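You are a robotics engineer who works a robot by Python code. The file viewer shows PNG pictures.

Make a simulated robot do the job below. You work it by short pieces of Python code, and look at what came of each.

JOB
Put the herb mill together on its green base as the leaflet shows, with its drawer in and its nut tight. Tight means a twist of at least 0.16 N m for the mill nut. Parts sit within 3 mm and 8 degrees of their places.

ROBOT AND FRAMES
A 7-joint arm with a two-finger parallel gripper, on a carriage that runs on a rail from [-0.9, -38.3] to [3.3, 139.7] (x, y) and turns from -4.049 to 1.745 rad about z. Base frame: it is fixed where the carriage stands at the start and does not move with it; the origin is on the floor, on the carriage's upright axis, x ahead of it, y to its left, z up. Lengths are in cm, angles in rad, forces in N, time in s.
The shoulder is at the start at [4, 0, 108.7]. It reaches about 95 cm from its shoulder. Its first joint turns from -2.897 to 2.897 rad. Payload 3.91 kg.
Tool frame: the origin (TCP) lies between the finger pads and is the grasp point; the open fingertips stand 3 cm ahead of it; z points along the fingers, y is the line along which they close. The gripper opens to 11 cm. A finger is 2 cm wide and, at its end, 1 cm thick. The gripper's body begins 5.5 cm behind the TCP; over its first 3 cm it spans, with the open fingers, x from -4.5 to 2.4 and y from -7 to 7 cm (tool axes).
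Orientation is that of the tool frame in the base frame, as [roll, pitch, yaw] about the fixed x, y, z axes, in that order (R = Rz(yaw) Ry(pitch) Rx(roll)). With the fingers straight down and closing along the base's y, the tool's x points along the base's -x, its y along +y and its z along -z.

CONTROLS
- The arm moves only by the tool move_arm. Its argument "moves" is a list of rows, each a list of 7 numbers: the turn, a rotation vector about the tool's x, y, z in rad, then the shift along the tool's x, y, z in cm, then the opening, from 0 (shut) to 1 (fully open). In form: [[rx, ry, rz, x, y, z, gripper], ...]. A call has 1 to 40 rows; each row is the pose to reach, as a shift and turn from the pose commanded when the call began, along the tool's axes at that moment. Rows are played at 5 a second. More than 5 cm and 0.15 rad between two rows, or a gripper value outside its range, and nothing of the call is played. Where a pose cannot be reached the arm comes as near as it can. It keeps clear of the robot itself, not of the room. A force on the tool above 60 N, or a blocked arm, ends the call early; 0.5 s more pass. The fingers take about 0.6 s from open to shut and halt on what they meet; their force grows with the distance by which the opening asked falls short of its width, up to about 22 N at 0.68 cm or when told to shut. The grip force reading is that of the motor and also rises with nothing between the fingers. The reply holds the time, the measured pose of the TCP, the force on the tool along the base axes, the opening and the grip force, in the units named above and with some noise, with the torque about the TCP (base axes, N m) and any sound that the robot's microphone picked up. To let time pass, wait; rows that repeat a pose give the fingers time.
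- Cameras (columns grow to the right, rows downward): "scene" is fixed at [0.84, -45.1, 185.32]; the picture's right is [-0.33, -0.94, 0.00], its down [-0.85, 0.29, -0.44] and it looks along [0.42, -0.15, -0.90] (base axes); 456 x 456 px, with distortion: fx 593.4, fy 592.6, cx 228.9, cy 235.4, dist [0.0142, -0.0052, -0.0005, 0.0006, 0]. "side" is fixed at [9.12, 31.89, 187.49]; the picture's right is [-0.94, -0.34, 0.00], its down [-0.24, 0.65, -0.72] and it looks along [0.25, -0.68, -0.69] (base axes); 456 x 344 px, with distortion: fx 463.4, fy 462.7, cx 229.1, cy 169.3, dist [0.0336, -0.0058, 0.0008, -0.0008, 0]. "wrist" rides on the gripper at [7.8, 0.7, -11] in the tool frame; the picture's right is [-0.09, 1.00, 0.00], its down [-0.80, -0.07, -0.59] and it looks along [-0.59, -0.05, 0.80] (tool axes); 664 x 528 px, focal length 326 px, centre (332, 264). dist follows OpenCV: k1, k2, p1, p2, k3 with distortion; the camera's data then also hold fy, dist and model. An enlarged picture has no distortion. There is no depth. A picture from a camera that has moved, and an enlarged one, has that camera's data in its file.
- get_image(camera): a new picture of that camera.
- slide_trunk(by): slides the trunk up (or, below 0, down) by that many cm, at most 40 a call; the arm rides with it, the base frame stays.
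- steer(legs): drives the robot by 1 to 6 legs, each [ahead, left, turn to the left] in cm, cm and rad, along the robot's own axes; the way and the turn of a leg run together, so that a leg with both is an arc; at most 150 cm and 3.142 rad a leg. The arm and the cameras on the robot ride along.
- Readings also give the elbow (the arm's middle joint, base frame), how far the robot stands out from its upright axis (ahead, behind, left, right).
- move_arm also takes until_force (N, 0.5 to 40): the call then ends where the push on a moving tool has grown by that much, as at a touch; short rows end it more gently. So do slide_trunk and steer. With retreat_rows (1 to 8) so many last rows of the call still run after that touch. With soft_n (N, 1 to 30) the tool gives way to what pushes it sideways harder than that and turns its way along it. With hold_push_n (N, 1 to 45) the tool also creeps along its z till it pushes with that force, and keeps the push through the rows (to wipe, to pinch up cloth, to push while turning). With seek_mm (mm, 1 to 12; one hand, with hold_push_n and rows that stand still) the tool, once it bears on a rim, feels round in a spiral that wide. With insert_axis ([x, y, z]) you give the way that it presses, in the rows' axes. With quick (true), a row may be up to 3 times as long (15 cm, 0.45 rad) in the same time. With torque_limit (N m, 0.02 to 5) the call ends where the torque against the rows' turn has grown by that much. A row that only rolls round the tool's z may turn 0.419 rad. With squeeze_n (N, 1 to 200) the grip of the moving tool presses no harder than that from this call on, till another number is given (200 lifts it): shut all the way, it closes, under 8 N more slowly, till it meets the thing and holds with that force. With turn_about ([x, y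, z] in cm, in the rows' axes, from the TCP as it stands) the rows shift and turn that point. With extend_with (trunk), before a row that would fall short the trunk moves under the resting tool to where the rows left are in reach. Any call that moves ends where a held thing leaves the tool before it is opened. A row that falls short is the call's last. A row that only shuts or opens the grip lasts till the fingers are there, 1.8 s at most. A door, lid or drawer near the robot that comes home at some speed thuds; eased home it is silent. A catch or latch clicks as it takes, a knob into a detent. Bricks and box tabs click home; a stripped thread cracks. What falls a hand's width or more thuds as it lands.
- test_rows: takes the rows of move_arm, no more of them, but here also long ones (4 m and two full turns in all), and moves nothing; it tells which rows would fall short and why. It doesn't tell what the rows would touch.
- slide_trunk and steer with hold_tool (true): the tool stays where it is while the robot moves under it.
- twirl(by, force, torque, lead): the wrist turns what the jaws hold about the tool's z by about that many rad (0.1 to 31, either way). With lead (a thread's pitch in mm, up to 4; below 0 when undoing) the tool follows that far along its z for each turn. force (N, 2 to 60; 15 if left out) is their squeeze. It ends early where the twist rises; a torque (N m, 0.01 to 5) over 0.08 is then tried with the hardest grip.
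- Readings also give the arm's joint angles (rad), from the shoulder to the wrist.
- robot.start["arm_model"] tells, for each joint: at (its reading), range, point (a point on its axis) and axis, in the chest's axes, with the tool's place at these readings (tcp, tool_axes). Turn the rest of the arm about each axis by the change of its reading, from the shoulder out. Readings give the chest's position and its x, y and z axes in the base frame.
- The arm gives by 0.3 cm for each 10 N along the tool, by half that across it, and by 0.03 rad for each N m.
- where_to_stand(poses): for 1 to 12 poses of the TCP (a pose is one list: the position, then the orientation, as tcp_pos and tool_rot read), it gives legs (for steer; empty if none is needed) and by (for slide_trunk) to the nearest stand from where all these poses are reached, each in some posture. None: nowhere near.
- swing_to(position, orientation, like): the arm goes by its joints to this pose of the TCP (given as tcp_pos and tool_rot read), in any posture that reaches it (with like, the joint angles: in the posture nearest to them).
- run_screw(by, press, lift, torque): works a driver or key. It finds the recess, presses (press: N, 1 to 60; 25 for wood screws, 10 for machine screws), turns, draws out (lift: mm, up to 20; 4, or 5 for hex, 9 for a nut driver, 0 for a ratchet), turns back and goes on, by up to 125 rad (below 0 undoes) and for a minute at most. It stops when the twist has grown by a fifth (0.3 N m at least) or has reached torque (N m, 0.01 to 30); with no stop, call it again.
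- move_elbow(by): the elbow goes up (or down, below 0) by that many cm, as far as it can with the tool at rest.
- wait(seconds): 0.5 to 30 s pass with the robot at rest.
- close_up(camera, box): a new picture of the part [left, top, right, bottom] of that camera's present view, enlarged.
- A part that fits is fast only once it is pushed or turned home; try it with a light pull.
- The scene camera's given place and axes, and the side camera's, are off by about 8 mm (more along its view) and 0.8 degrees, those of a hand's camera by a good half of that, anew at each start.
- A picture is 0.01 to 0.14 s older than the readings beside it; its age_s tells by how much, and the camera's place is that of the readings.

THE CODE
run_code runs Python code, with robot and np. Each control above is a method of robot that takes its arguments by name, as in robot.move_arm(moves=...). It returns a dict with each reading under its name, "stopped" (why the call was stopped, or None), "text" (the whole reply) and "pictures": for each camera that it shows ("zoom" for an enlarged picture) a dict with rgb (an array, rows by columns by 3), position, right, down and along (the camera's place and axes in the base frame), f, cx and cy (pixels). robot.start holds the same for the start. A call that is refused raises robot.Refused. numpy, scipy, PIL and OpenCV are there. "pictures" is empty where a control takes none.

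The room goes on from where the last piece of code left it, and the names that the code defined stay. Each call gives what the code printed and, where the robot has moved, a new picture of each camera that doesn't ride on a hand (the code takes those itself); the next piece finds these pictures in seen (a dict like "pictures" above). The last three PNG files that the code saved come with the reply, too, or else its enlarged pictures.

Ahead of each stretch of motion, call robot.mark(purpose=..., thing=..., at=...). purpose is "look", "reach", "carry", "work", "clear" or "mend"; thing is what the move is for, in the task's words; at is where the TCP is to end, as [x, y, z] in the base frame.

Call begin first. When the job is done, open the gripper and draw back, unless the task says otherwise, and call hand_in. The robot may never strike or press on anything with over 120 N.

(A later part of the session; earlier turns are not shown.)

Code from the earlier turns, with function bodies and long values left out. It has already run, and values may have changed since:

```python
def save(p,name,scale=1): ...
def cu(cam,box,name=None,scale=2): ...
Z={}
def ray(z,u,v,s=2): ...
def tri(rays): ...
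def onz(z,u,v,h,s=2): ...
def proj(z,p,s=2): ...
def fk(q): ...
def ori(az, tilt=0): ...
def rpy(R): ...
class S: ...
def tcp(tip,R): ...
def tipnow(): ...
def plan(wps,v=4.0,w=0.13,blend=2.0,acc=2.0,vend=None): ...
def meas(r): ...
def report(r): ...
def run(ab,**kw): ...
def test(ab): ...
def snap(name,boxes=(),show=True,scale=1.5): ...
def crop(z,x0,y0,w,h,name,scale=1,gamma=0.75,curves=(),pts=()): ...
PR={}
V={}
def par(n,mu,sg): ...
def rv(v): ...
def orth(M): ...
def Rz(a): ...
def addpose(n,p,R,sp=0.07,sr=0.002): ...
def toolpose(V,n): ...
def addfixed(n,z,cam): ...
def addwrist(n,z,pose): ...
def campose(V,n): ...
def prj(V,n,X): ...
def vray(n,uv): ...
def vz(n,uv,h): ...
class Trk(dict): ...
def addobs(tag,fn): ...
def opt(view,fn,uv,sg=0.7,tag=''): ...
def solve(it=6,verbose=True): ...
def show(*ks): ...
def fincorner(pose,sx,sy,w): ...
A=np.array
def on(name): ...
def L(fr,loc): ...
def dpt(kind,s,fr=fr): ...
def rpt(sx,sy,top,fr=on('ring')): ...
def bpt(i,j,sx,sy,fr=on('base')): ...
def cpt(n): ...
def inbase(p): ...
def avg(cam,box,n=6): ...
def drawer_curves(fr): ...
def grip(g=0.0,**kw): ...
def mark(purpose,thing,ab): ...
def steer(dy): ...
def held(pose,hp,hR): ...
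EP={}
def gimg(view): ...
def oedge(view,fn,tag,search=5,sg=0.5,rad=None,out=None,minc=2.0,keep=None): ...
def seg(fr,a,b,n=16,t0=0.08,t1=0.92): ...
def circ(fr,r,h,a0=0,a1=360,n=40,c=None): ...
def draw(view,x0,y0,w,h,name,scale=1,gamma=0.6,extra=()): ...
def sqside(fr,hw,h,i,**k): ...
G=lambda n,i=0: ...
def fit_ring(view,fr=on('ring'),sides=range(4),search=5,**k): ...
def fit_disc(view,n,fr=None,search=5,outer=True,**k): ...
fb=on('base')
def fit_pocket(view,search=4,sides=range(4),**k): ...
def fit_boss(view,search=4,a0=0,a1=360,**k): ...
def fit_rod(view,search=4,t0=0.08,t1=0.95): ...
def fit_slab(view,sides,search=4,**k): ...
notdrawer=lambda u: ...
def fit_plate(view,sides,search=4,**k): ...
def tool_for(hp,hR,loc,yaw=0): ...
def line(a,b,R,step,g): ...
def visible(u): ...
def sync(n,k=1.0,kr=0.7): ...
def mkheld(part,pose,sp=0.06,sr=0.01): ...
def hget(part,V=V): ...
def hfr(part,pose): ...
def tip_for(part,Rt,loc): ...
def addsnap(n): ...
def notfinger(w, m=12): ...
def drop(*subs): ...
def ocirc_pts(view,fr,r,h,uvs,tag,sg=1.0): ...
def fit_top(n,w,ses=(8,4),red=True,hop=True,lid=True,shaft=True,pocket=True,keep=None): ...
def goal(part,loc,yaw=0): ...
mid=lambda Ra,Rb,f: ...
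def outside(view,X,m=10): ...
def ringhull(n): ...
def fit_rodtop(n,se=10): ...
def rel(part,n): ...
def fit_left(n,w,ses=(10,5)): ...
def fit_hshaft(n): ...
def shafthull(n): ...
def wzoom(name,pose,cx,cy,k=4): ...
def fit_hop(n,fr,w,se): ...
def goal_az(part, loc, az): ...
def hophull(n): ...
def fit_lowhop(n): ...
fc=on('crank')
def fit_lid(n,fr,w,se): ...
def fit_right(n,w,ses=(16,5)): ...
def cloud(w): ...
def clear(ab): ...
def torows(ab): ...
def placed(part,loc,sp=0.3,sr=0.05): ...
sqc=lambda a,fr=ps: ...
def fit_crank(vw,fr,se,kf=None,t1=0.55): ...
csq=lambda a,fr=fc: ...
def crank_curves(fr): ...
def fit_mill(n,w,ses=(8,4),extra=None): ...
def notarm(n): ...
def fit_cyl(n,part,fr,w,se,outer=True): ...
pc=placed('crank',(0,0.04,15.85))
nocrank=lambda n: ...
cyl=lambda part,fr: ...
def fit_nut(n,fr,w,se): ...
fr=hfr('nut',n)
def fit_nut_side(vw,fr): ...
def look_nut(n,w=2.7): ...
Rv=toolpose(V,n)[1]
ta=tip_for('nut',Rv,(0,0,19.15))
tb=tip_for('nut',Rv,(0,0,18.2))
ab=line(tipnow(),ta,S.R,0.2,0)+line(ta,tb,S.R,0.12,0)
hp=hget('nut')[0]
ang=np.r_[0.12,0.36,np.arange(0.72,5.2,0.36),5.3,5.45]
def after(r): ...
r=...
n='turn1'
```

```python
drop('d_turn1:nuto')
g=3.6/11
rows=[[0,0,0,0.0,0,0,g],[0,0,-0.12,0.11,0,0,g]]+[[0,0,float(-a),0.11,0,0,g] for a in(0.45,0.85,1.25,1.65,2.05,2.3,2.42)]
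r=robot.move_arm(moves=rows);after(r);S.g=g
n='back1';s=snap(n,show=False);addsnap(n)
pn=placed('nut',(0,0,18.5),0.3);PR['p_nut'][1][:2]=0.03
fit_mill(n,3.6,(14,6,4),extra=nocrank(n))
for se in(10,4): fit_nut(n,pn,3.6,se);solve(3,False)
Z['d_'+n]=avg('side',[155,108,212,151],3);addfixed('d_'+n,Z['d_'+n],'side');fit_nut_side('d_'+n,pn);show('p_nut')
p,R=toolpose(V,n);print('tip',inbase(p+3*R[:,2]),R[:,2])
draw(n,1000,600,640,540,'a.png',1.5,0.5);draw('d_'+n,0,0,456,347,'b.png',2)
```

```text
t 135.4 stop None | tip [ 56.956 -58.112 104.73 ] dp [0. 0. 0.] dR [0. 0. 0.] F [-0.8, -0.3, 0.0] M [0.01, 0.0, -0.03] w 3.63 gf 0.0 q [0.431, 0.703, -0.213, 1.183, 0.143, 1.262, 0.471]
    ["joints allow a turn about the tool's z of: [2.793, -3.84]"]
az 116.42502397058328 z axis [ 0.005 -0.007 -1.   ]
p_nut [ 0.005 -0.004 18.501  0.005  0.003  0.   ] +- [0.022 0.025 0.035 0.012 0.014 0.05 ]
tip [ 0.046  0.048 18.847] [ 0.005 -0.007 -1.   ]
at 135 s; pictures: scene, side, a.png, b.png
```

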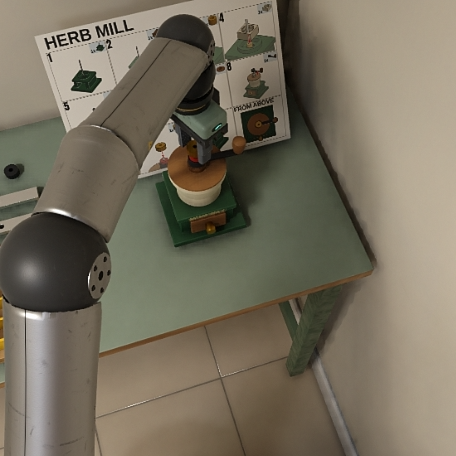

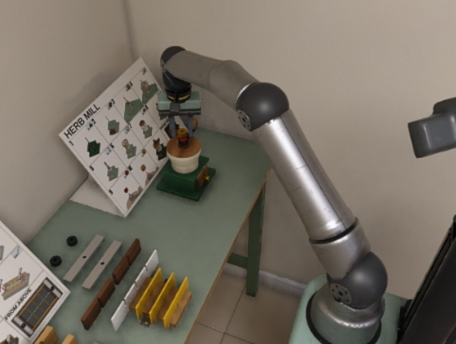

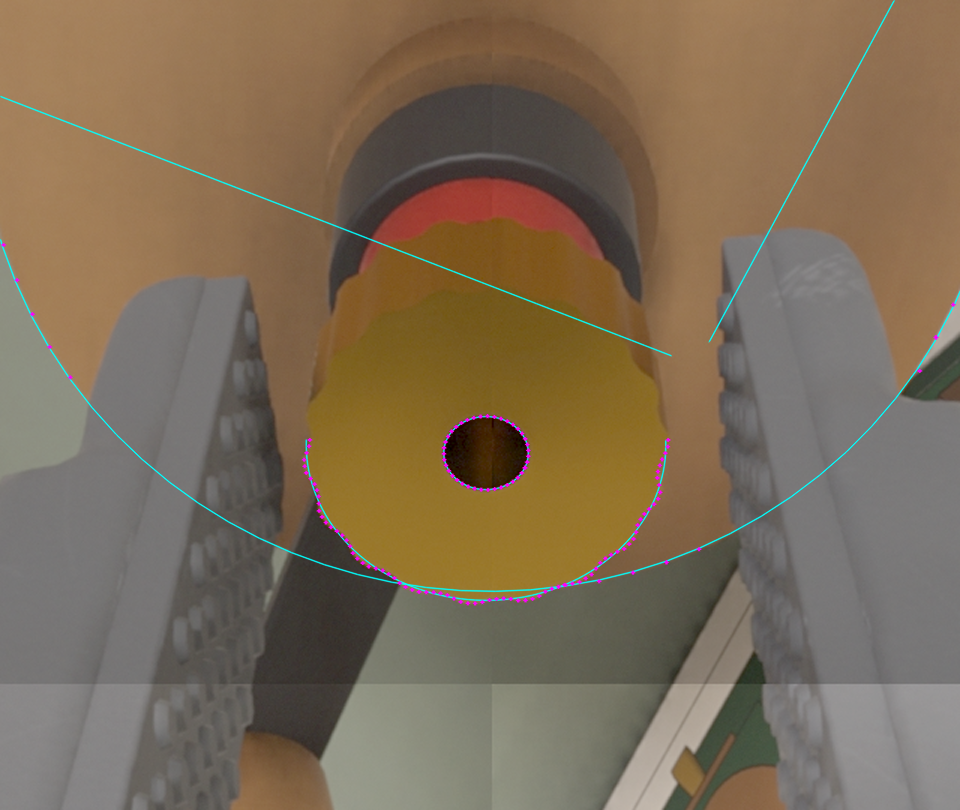

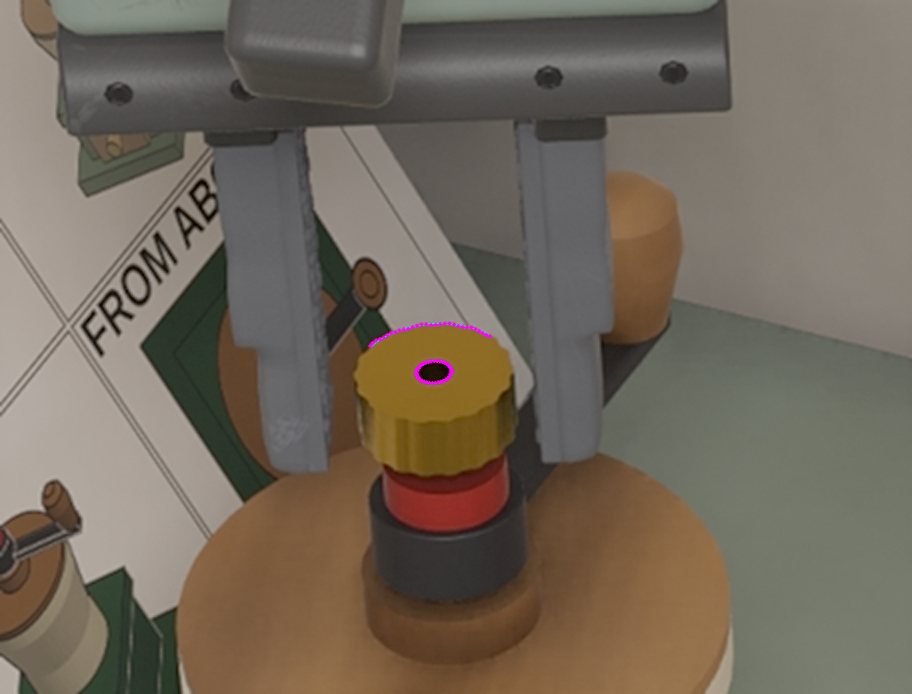

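```python
r=robot.twirl(by=31,force=15,torque=0.24,lead=1.0);after(r);print(r['text'])
def look_free(n,z0):
    s=snap(n,show=False);addsnap(n);w=S.last['grip_width']
    pn=placed('nut'+n,(0,0,z0),0.3);PR['p_nut'+n][1][:2]=0.03
    fit_mill(n,w,(14,6,4),extra=nocrank(n))
    for se in(10,4): fit_nut(n,pn,w,se);solve(3,False)
    Z['d_'+n]=avg('side',[155,108,212,151],3);addfixed('d_'+n,Z['d_'+n],'side')
    for se in(4,2): oedge('d_'+n,circ(pn,G('nutR',1),G('nutH')),'nuti',se);solve(3,False)
    show('p_nut'+n);p,R=toolpose(V,n);print('tip',inbase(p+3*R[:,2]),R[:,2])
    draw(n,1000,600,640,540,'a.png',1.5,0.5);draw('d_'+n,0,0,456,347,'b.png',2);return pn
pn=look_free('tw1',18.1)
```

```text
t 188.0 stop the twist at the wrist rose to the torque asked for | tip [ 56.822 -58.213 104.49 ] dp [0. 0. 0.] dR [0. 0. 0.] F [0.9, -0.2, 0.7] M [-0.03, -0.01, -0.05] w 4.15 gf 0.0 q [0.469, 0.698, -0.147, 1.194, 0.098, 1.243, 0.133]
    ['mean force: [-0.01, -0.01, -0.01]', 'fingers rolled: 19.443', 'strokes: 10', 'stopped: the twist at the wrist rose to the torque asked for']
az 137.1660961543191 z axis [ 0.011 -0.008 -1.   ]
time: 188.0
tcp_pos: [56.79, -58.19, 107.49]
tool_rot: [3.14, 0.013, 2.394]
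ft_force: [0.9, -0.2, 0.7]
mean force: [-0.01, -0.01, -0.01]
moment: [-0.03, -0.01, -0.05]
grip_width: 4.15
grip_force: 0.0
joint angles: [0.469, 0.698, -0.147, 1.194, 0.098, 1.243, 0.133]
elbow: [27.43, -38.18, 135.65]
trunk travel left (down, up): [-53.3, 5.7]
robot x, y, heading: [-0.62, -25.04, -0.003]
stands out: [62.9, 20.9, 186.0, 38.8]
chest position: [-0.53, -25.09, 108.95]
chest axes: [[1.0, -0.0015, 0.0], [0.0015, 1.0, 0.0], [0.0, 0.0, 1.0]]
fingers rolled: 19.443
strokes: 10
stopped: the twist at the wrist rose to the torque asked for
p_nuttw1 [ 0.013 -0.012 18.193  0.004  0.003 -0.   ] +- [0.024 0.025 0.037 0.015 0.015 0.05 ]
tip [ 0.02  -0.043 18.662] [ 0.01  -0.008 -1.   ]
at 188 s; pictures: scene, side, a.png, b.png
```

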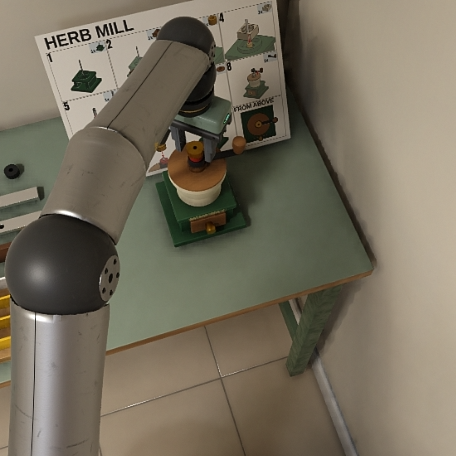

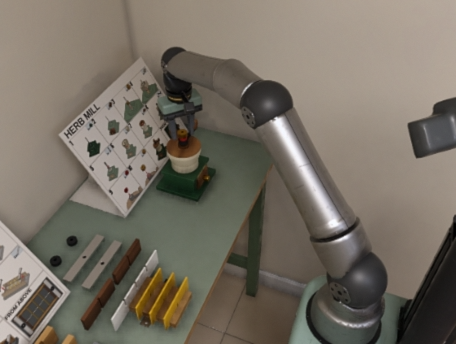

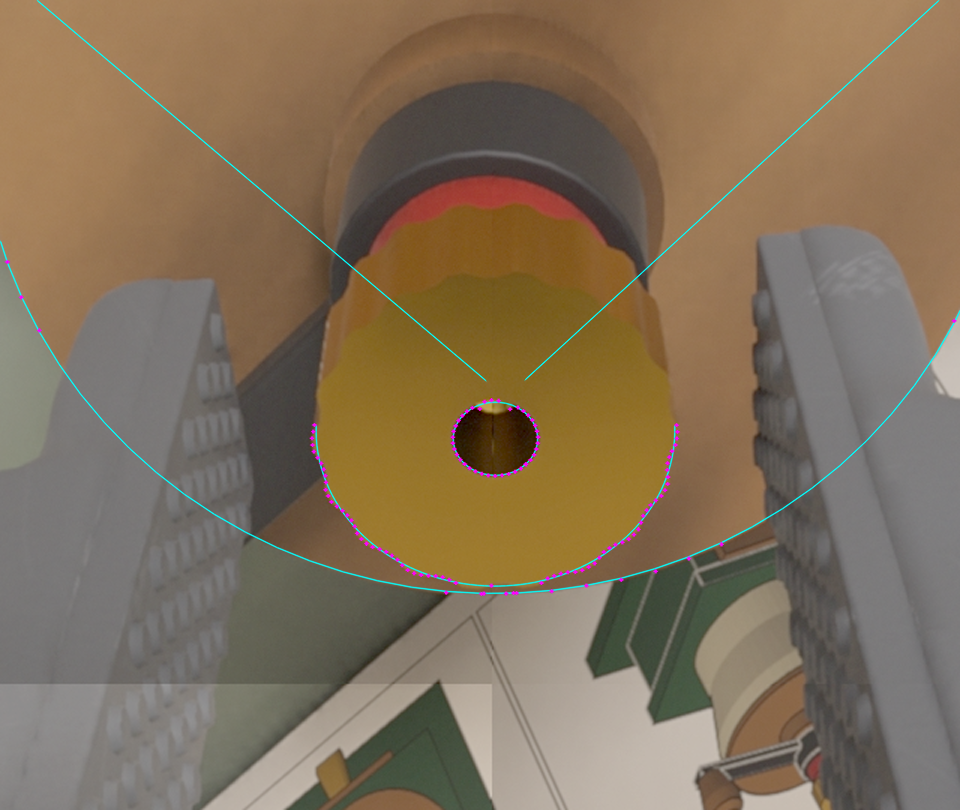

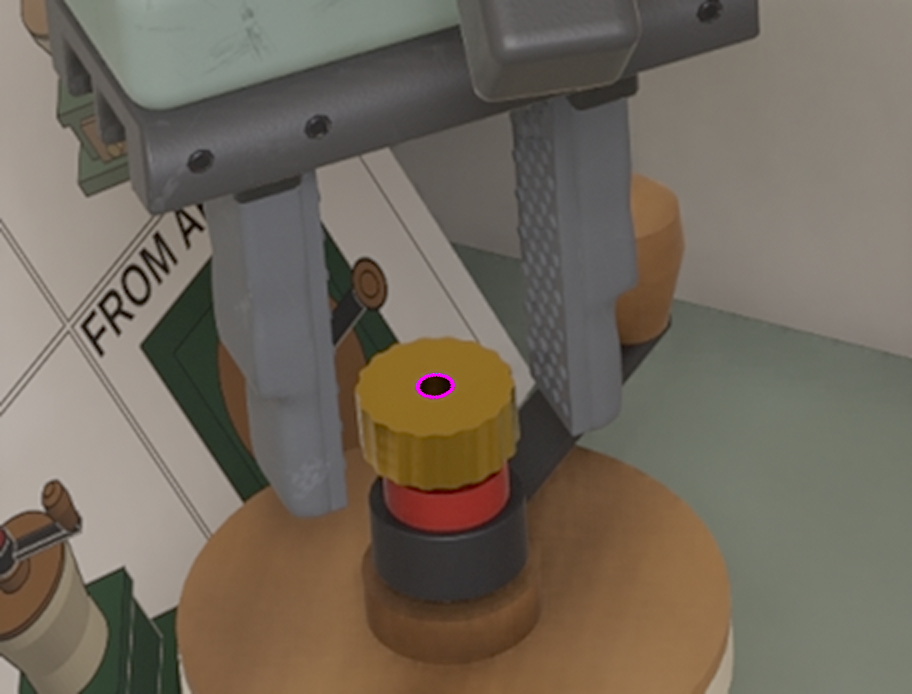

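```python
Z['s_f']=avg('scene',[160,118,256,214],4);addfixed('s_f',Z['s_f'],'scene');draw('s_f',0,0,456,456,'a.png',2,0.5,extra=crank_curves(pc))
Z['s_f2']=avg('scene',[150,145,255,250],4);addfixed('s_f2',Z['s_f2'],'scene')
draw('s_f2',0,0,456,456,'b.png',2,extra=[EP[k][1](V) for k in EP if k.startswith('s_base:plate') or k.startswith('s_base:slab')])
kn=tri([vray('s_c2',A((750,221))/2),vray('d_r2',A((620,143))/2)]);print('knob top',inbase(kn[0]),kn[1])
kn0=tri([vray('s_crank',A((294,243))/2),vray('d_crank',A((528,222))/2)])[0];o,R=fc(V);print('knob in crank',R.T@(kn0-o))
draw('over_nut',1100,0,700,800,'c.png',1.1,0.5,extra=crank_curves(pc))
```

```text
knob top [ 0.005 -7.538 18.342] [0.002, 0.002]
knob in crank [ 7.404 -0.019  3.133]
at 188 s; pictures: a.png, b.png, c.png
```

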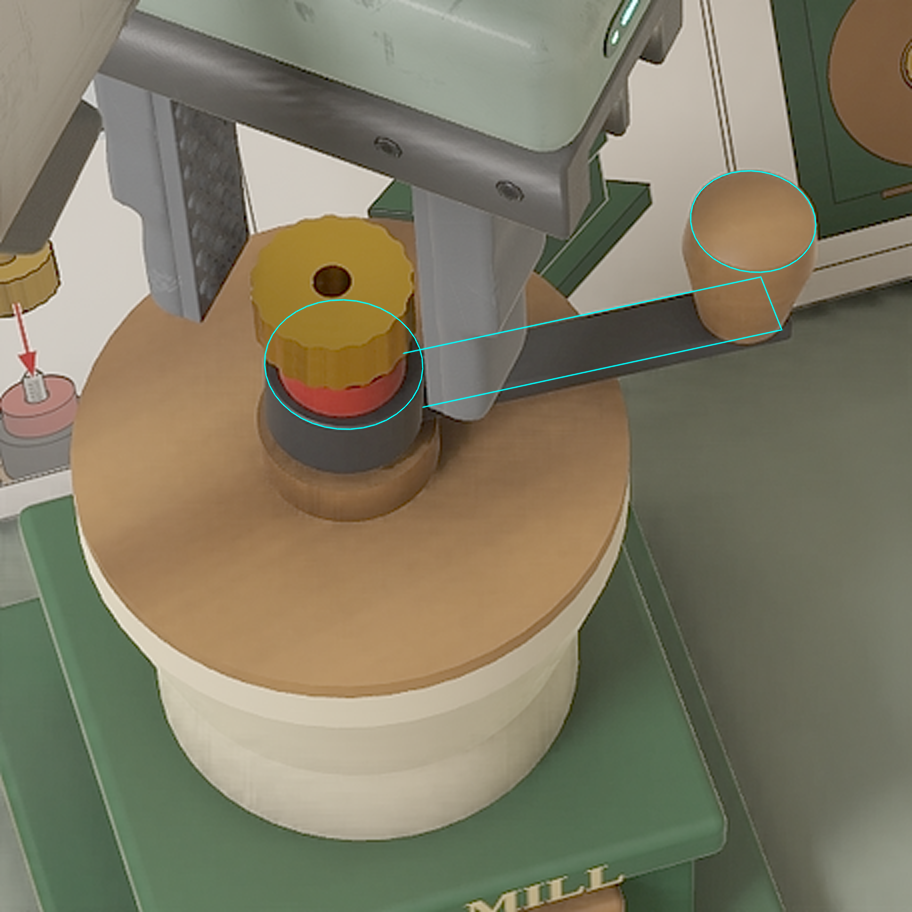

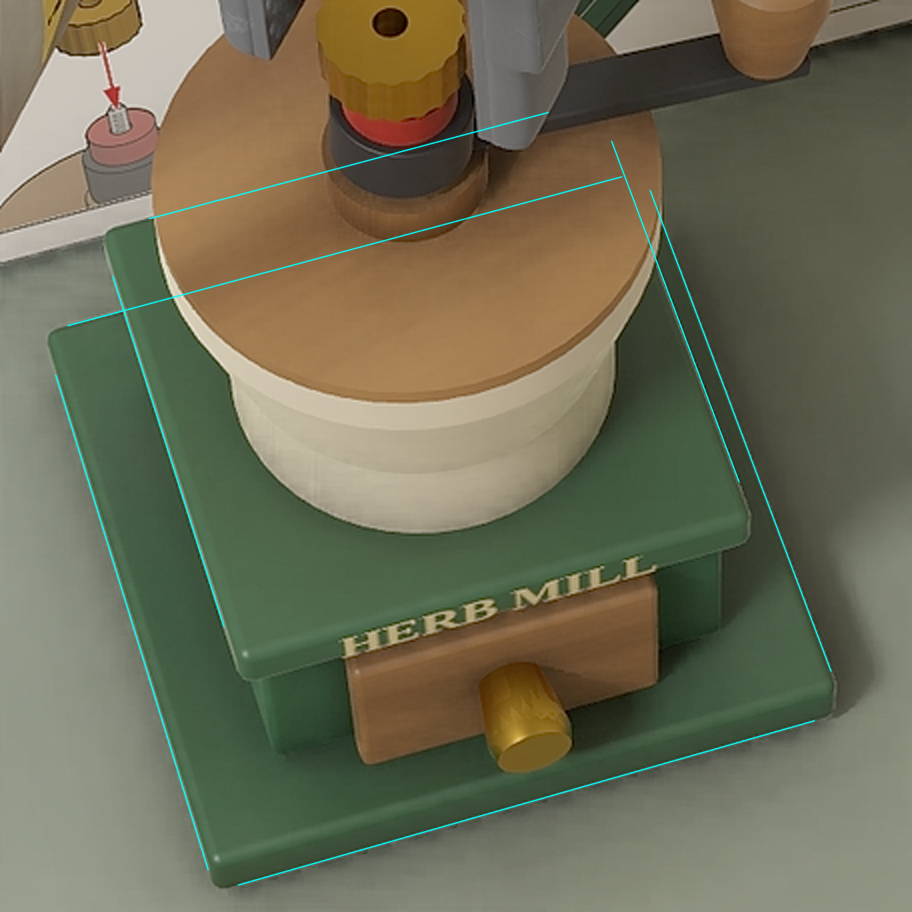

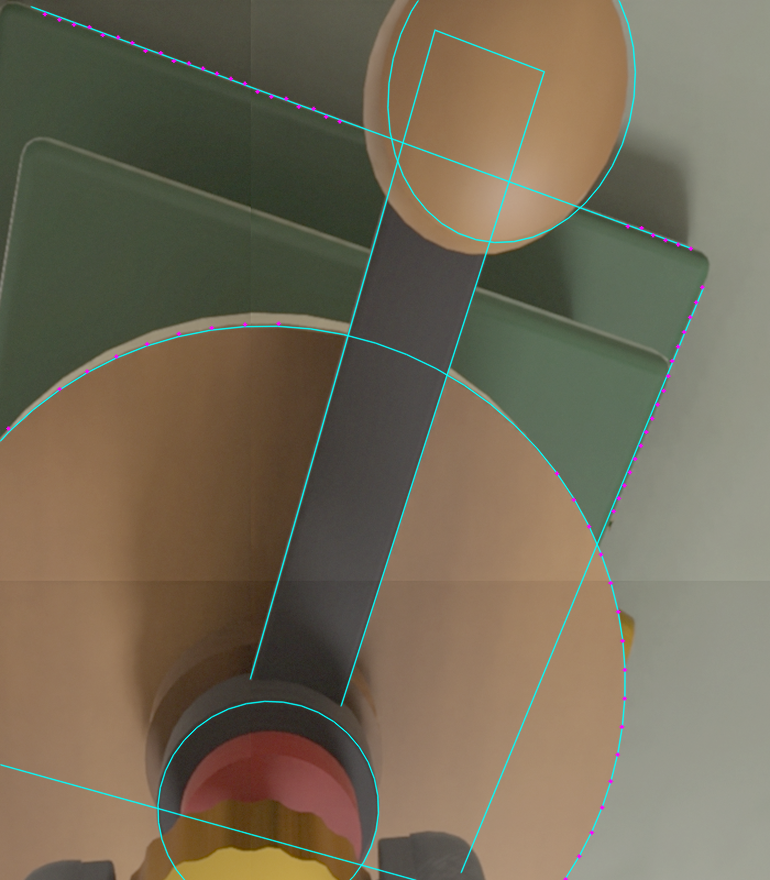

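```python
S.g=S.last['grip_width']/11;t0=tipnow()
ab=plan([(t0+[0,0,4],S.R,5.5/11),(t0+[-12,12,9],S.R,1.0)],v=3,blend=2);clear(ab)
mark('clear','mill nut',ab);r=run(ab)
Z['s_e']=avg('scene',[140,120,275,255],3);addfixed('s_e',Z['s_e'],'scene');draw('s_e',0,0,456,456,'a.png',2,0.7)
Z['d_e']=avg('side',[135,118,245,202],3);addfixed('d_e',Z['d_e'],'side')
def fdin(V): o,R=fb(V);return o+R@A([-4.92,0,1.8]),R
draw('d_e',0,0,456,347,'b.png',2,0.7,extra=drawer_curves(fdin)[2:]+[circ(fb,G('hopR',2),lambda V:7.41,40,190)(V)])
```

```text
[ 56.8 -58.2 105.1] az 137 w 4.4 wall 21.6 mill 1.4
[ 56.7 -58.1 106.9] az 137 w 5.0 wall 21.7 mill 2.5
[ 55.8 -57.2 108.7] az 137 w 5.9 wall 22.6 mill 4.2
[ 54.1 -55.5 109.6] az 137 w 6.8 wall 24.3 mill 5.8
[ 52.1 -53.5 110.4] az 137 w 7.6 wall 26.1 mill 7.9
[ 50.3 -51.7 111.2] az 137 w 8.5 wall 28.0 mill 10.3
[ 48.4 -49.8 112. ] az 137 w 9.4 wall 29.8 mill 12.9
[ 46.5 -47.9 112.8] az 137 w 10.2 wall 31.6 mill 15.2
[ 45.2 -46.6 113.3] az 137 w 10.8 wall 32.9 mill 16.8
[ 44.8 -46.2 113.5] az 137 w 11.0 wall 33.3 mill 17.3
t 190.4 stop None | tip [ 44.884 -46.206 113.39 ] dp [ 0.07  0.02 -0.1 ] dR [-0.004  0.003  0.002] F [-0.9, 0.5, 0.4] M [-0.01, -0.02, 0.02] w 10.79 gf 0.1 q [0.337, 0.195, -0.15, 1.716, 0.024, 1.22, 0.251]
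    ["joints allow a turn about the tool's z of: [2.793, -3.316]"]
at 190 s; pictures: scene, side, a.png, b.png
```

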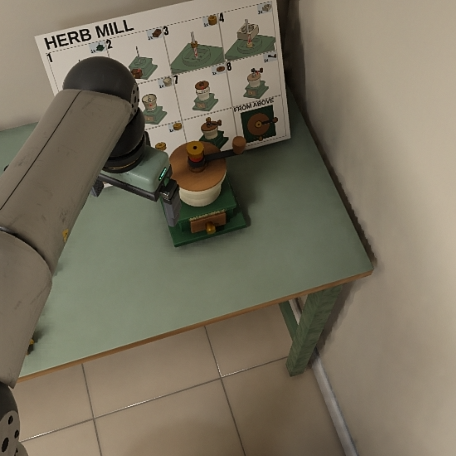

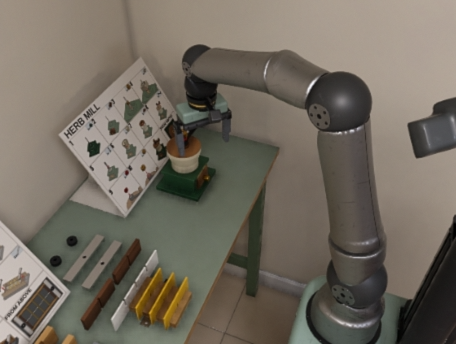

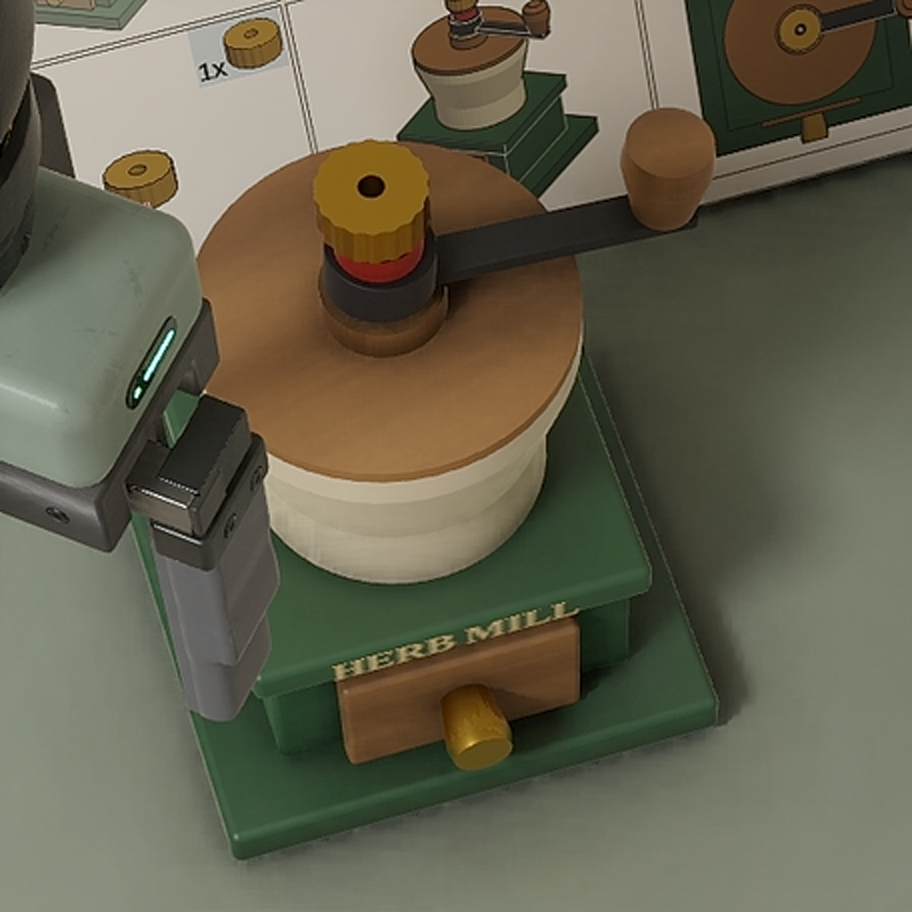

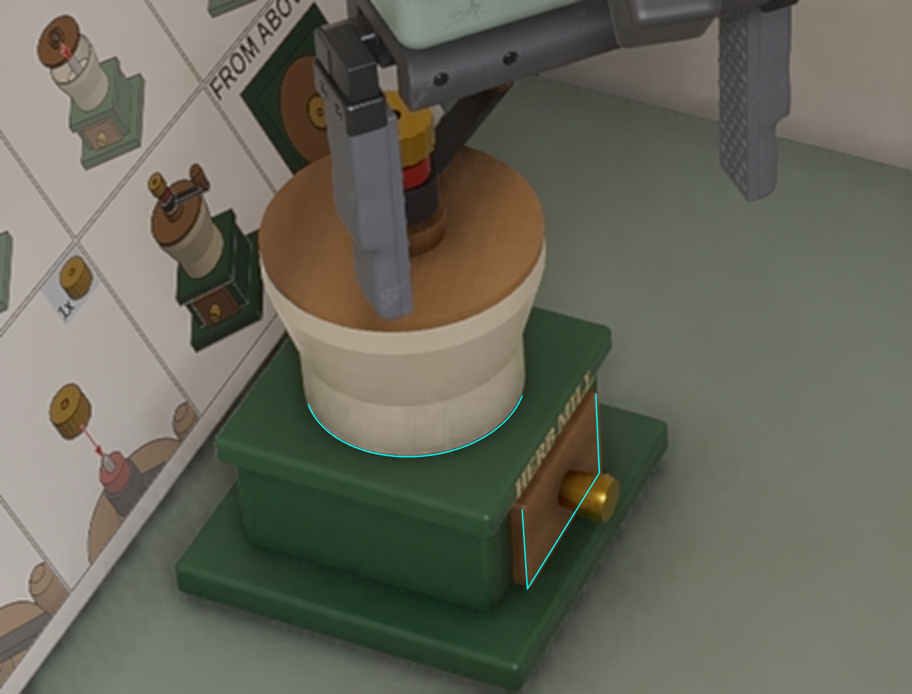

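Request:
hand_in()

```text
Handed in.
```

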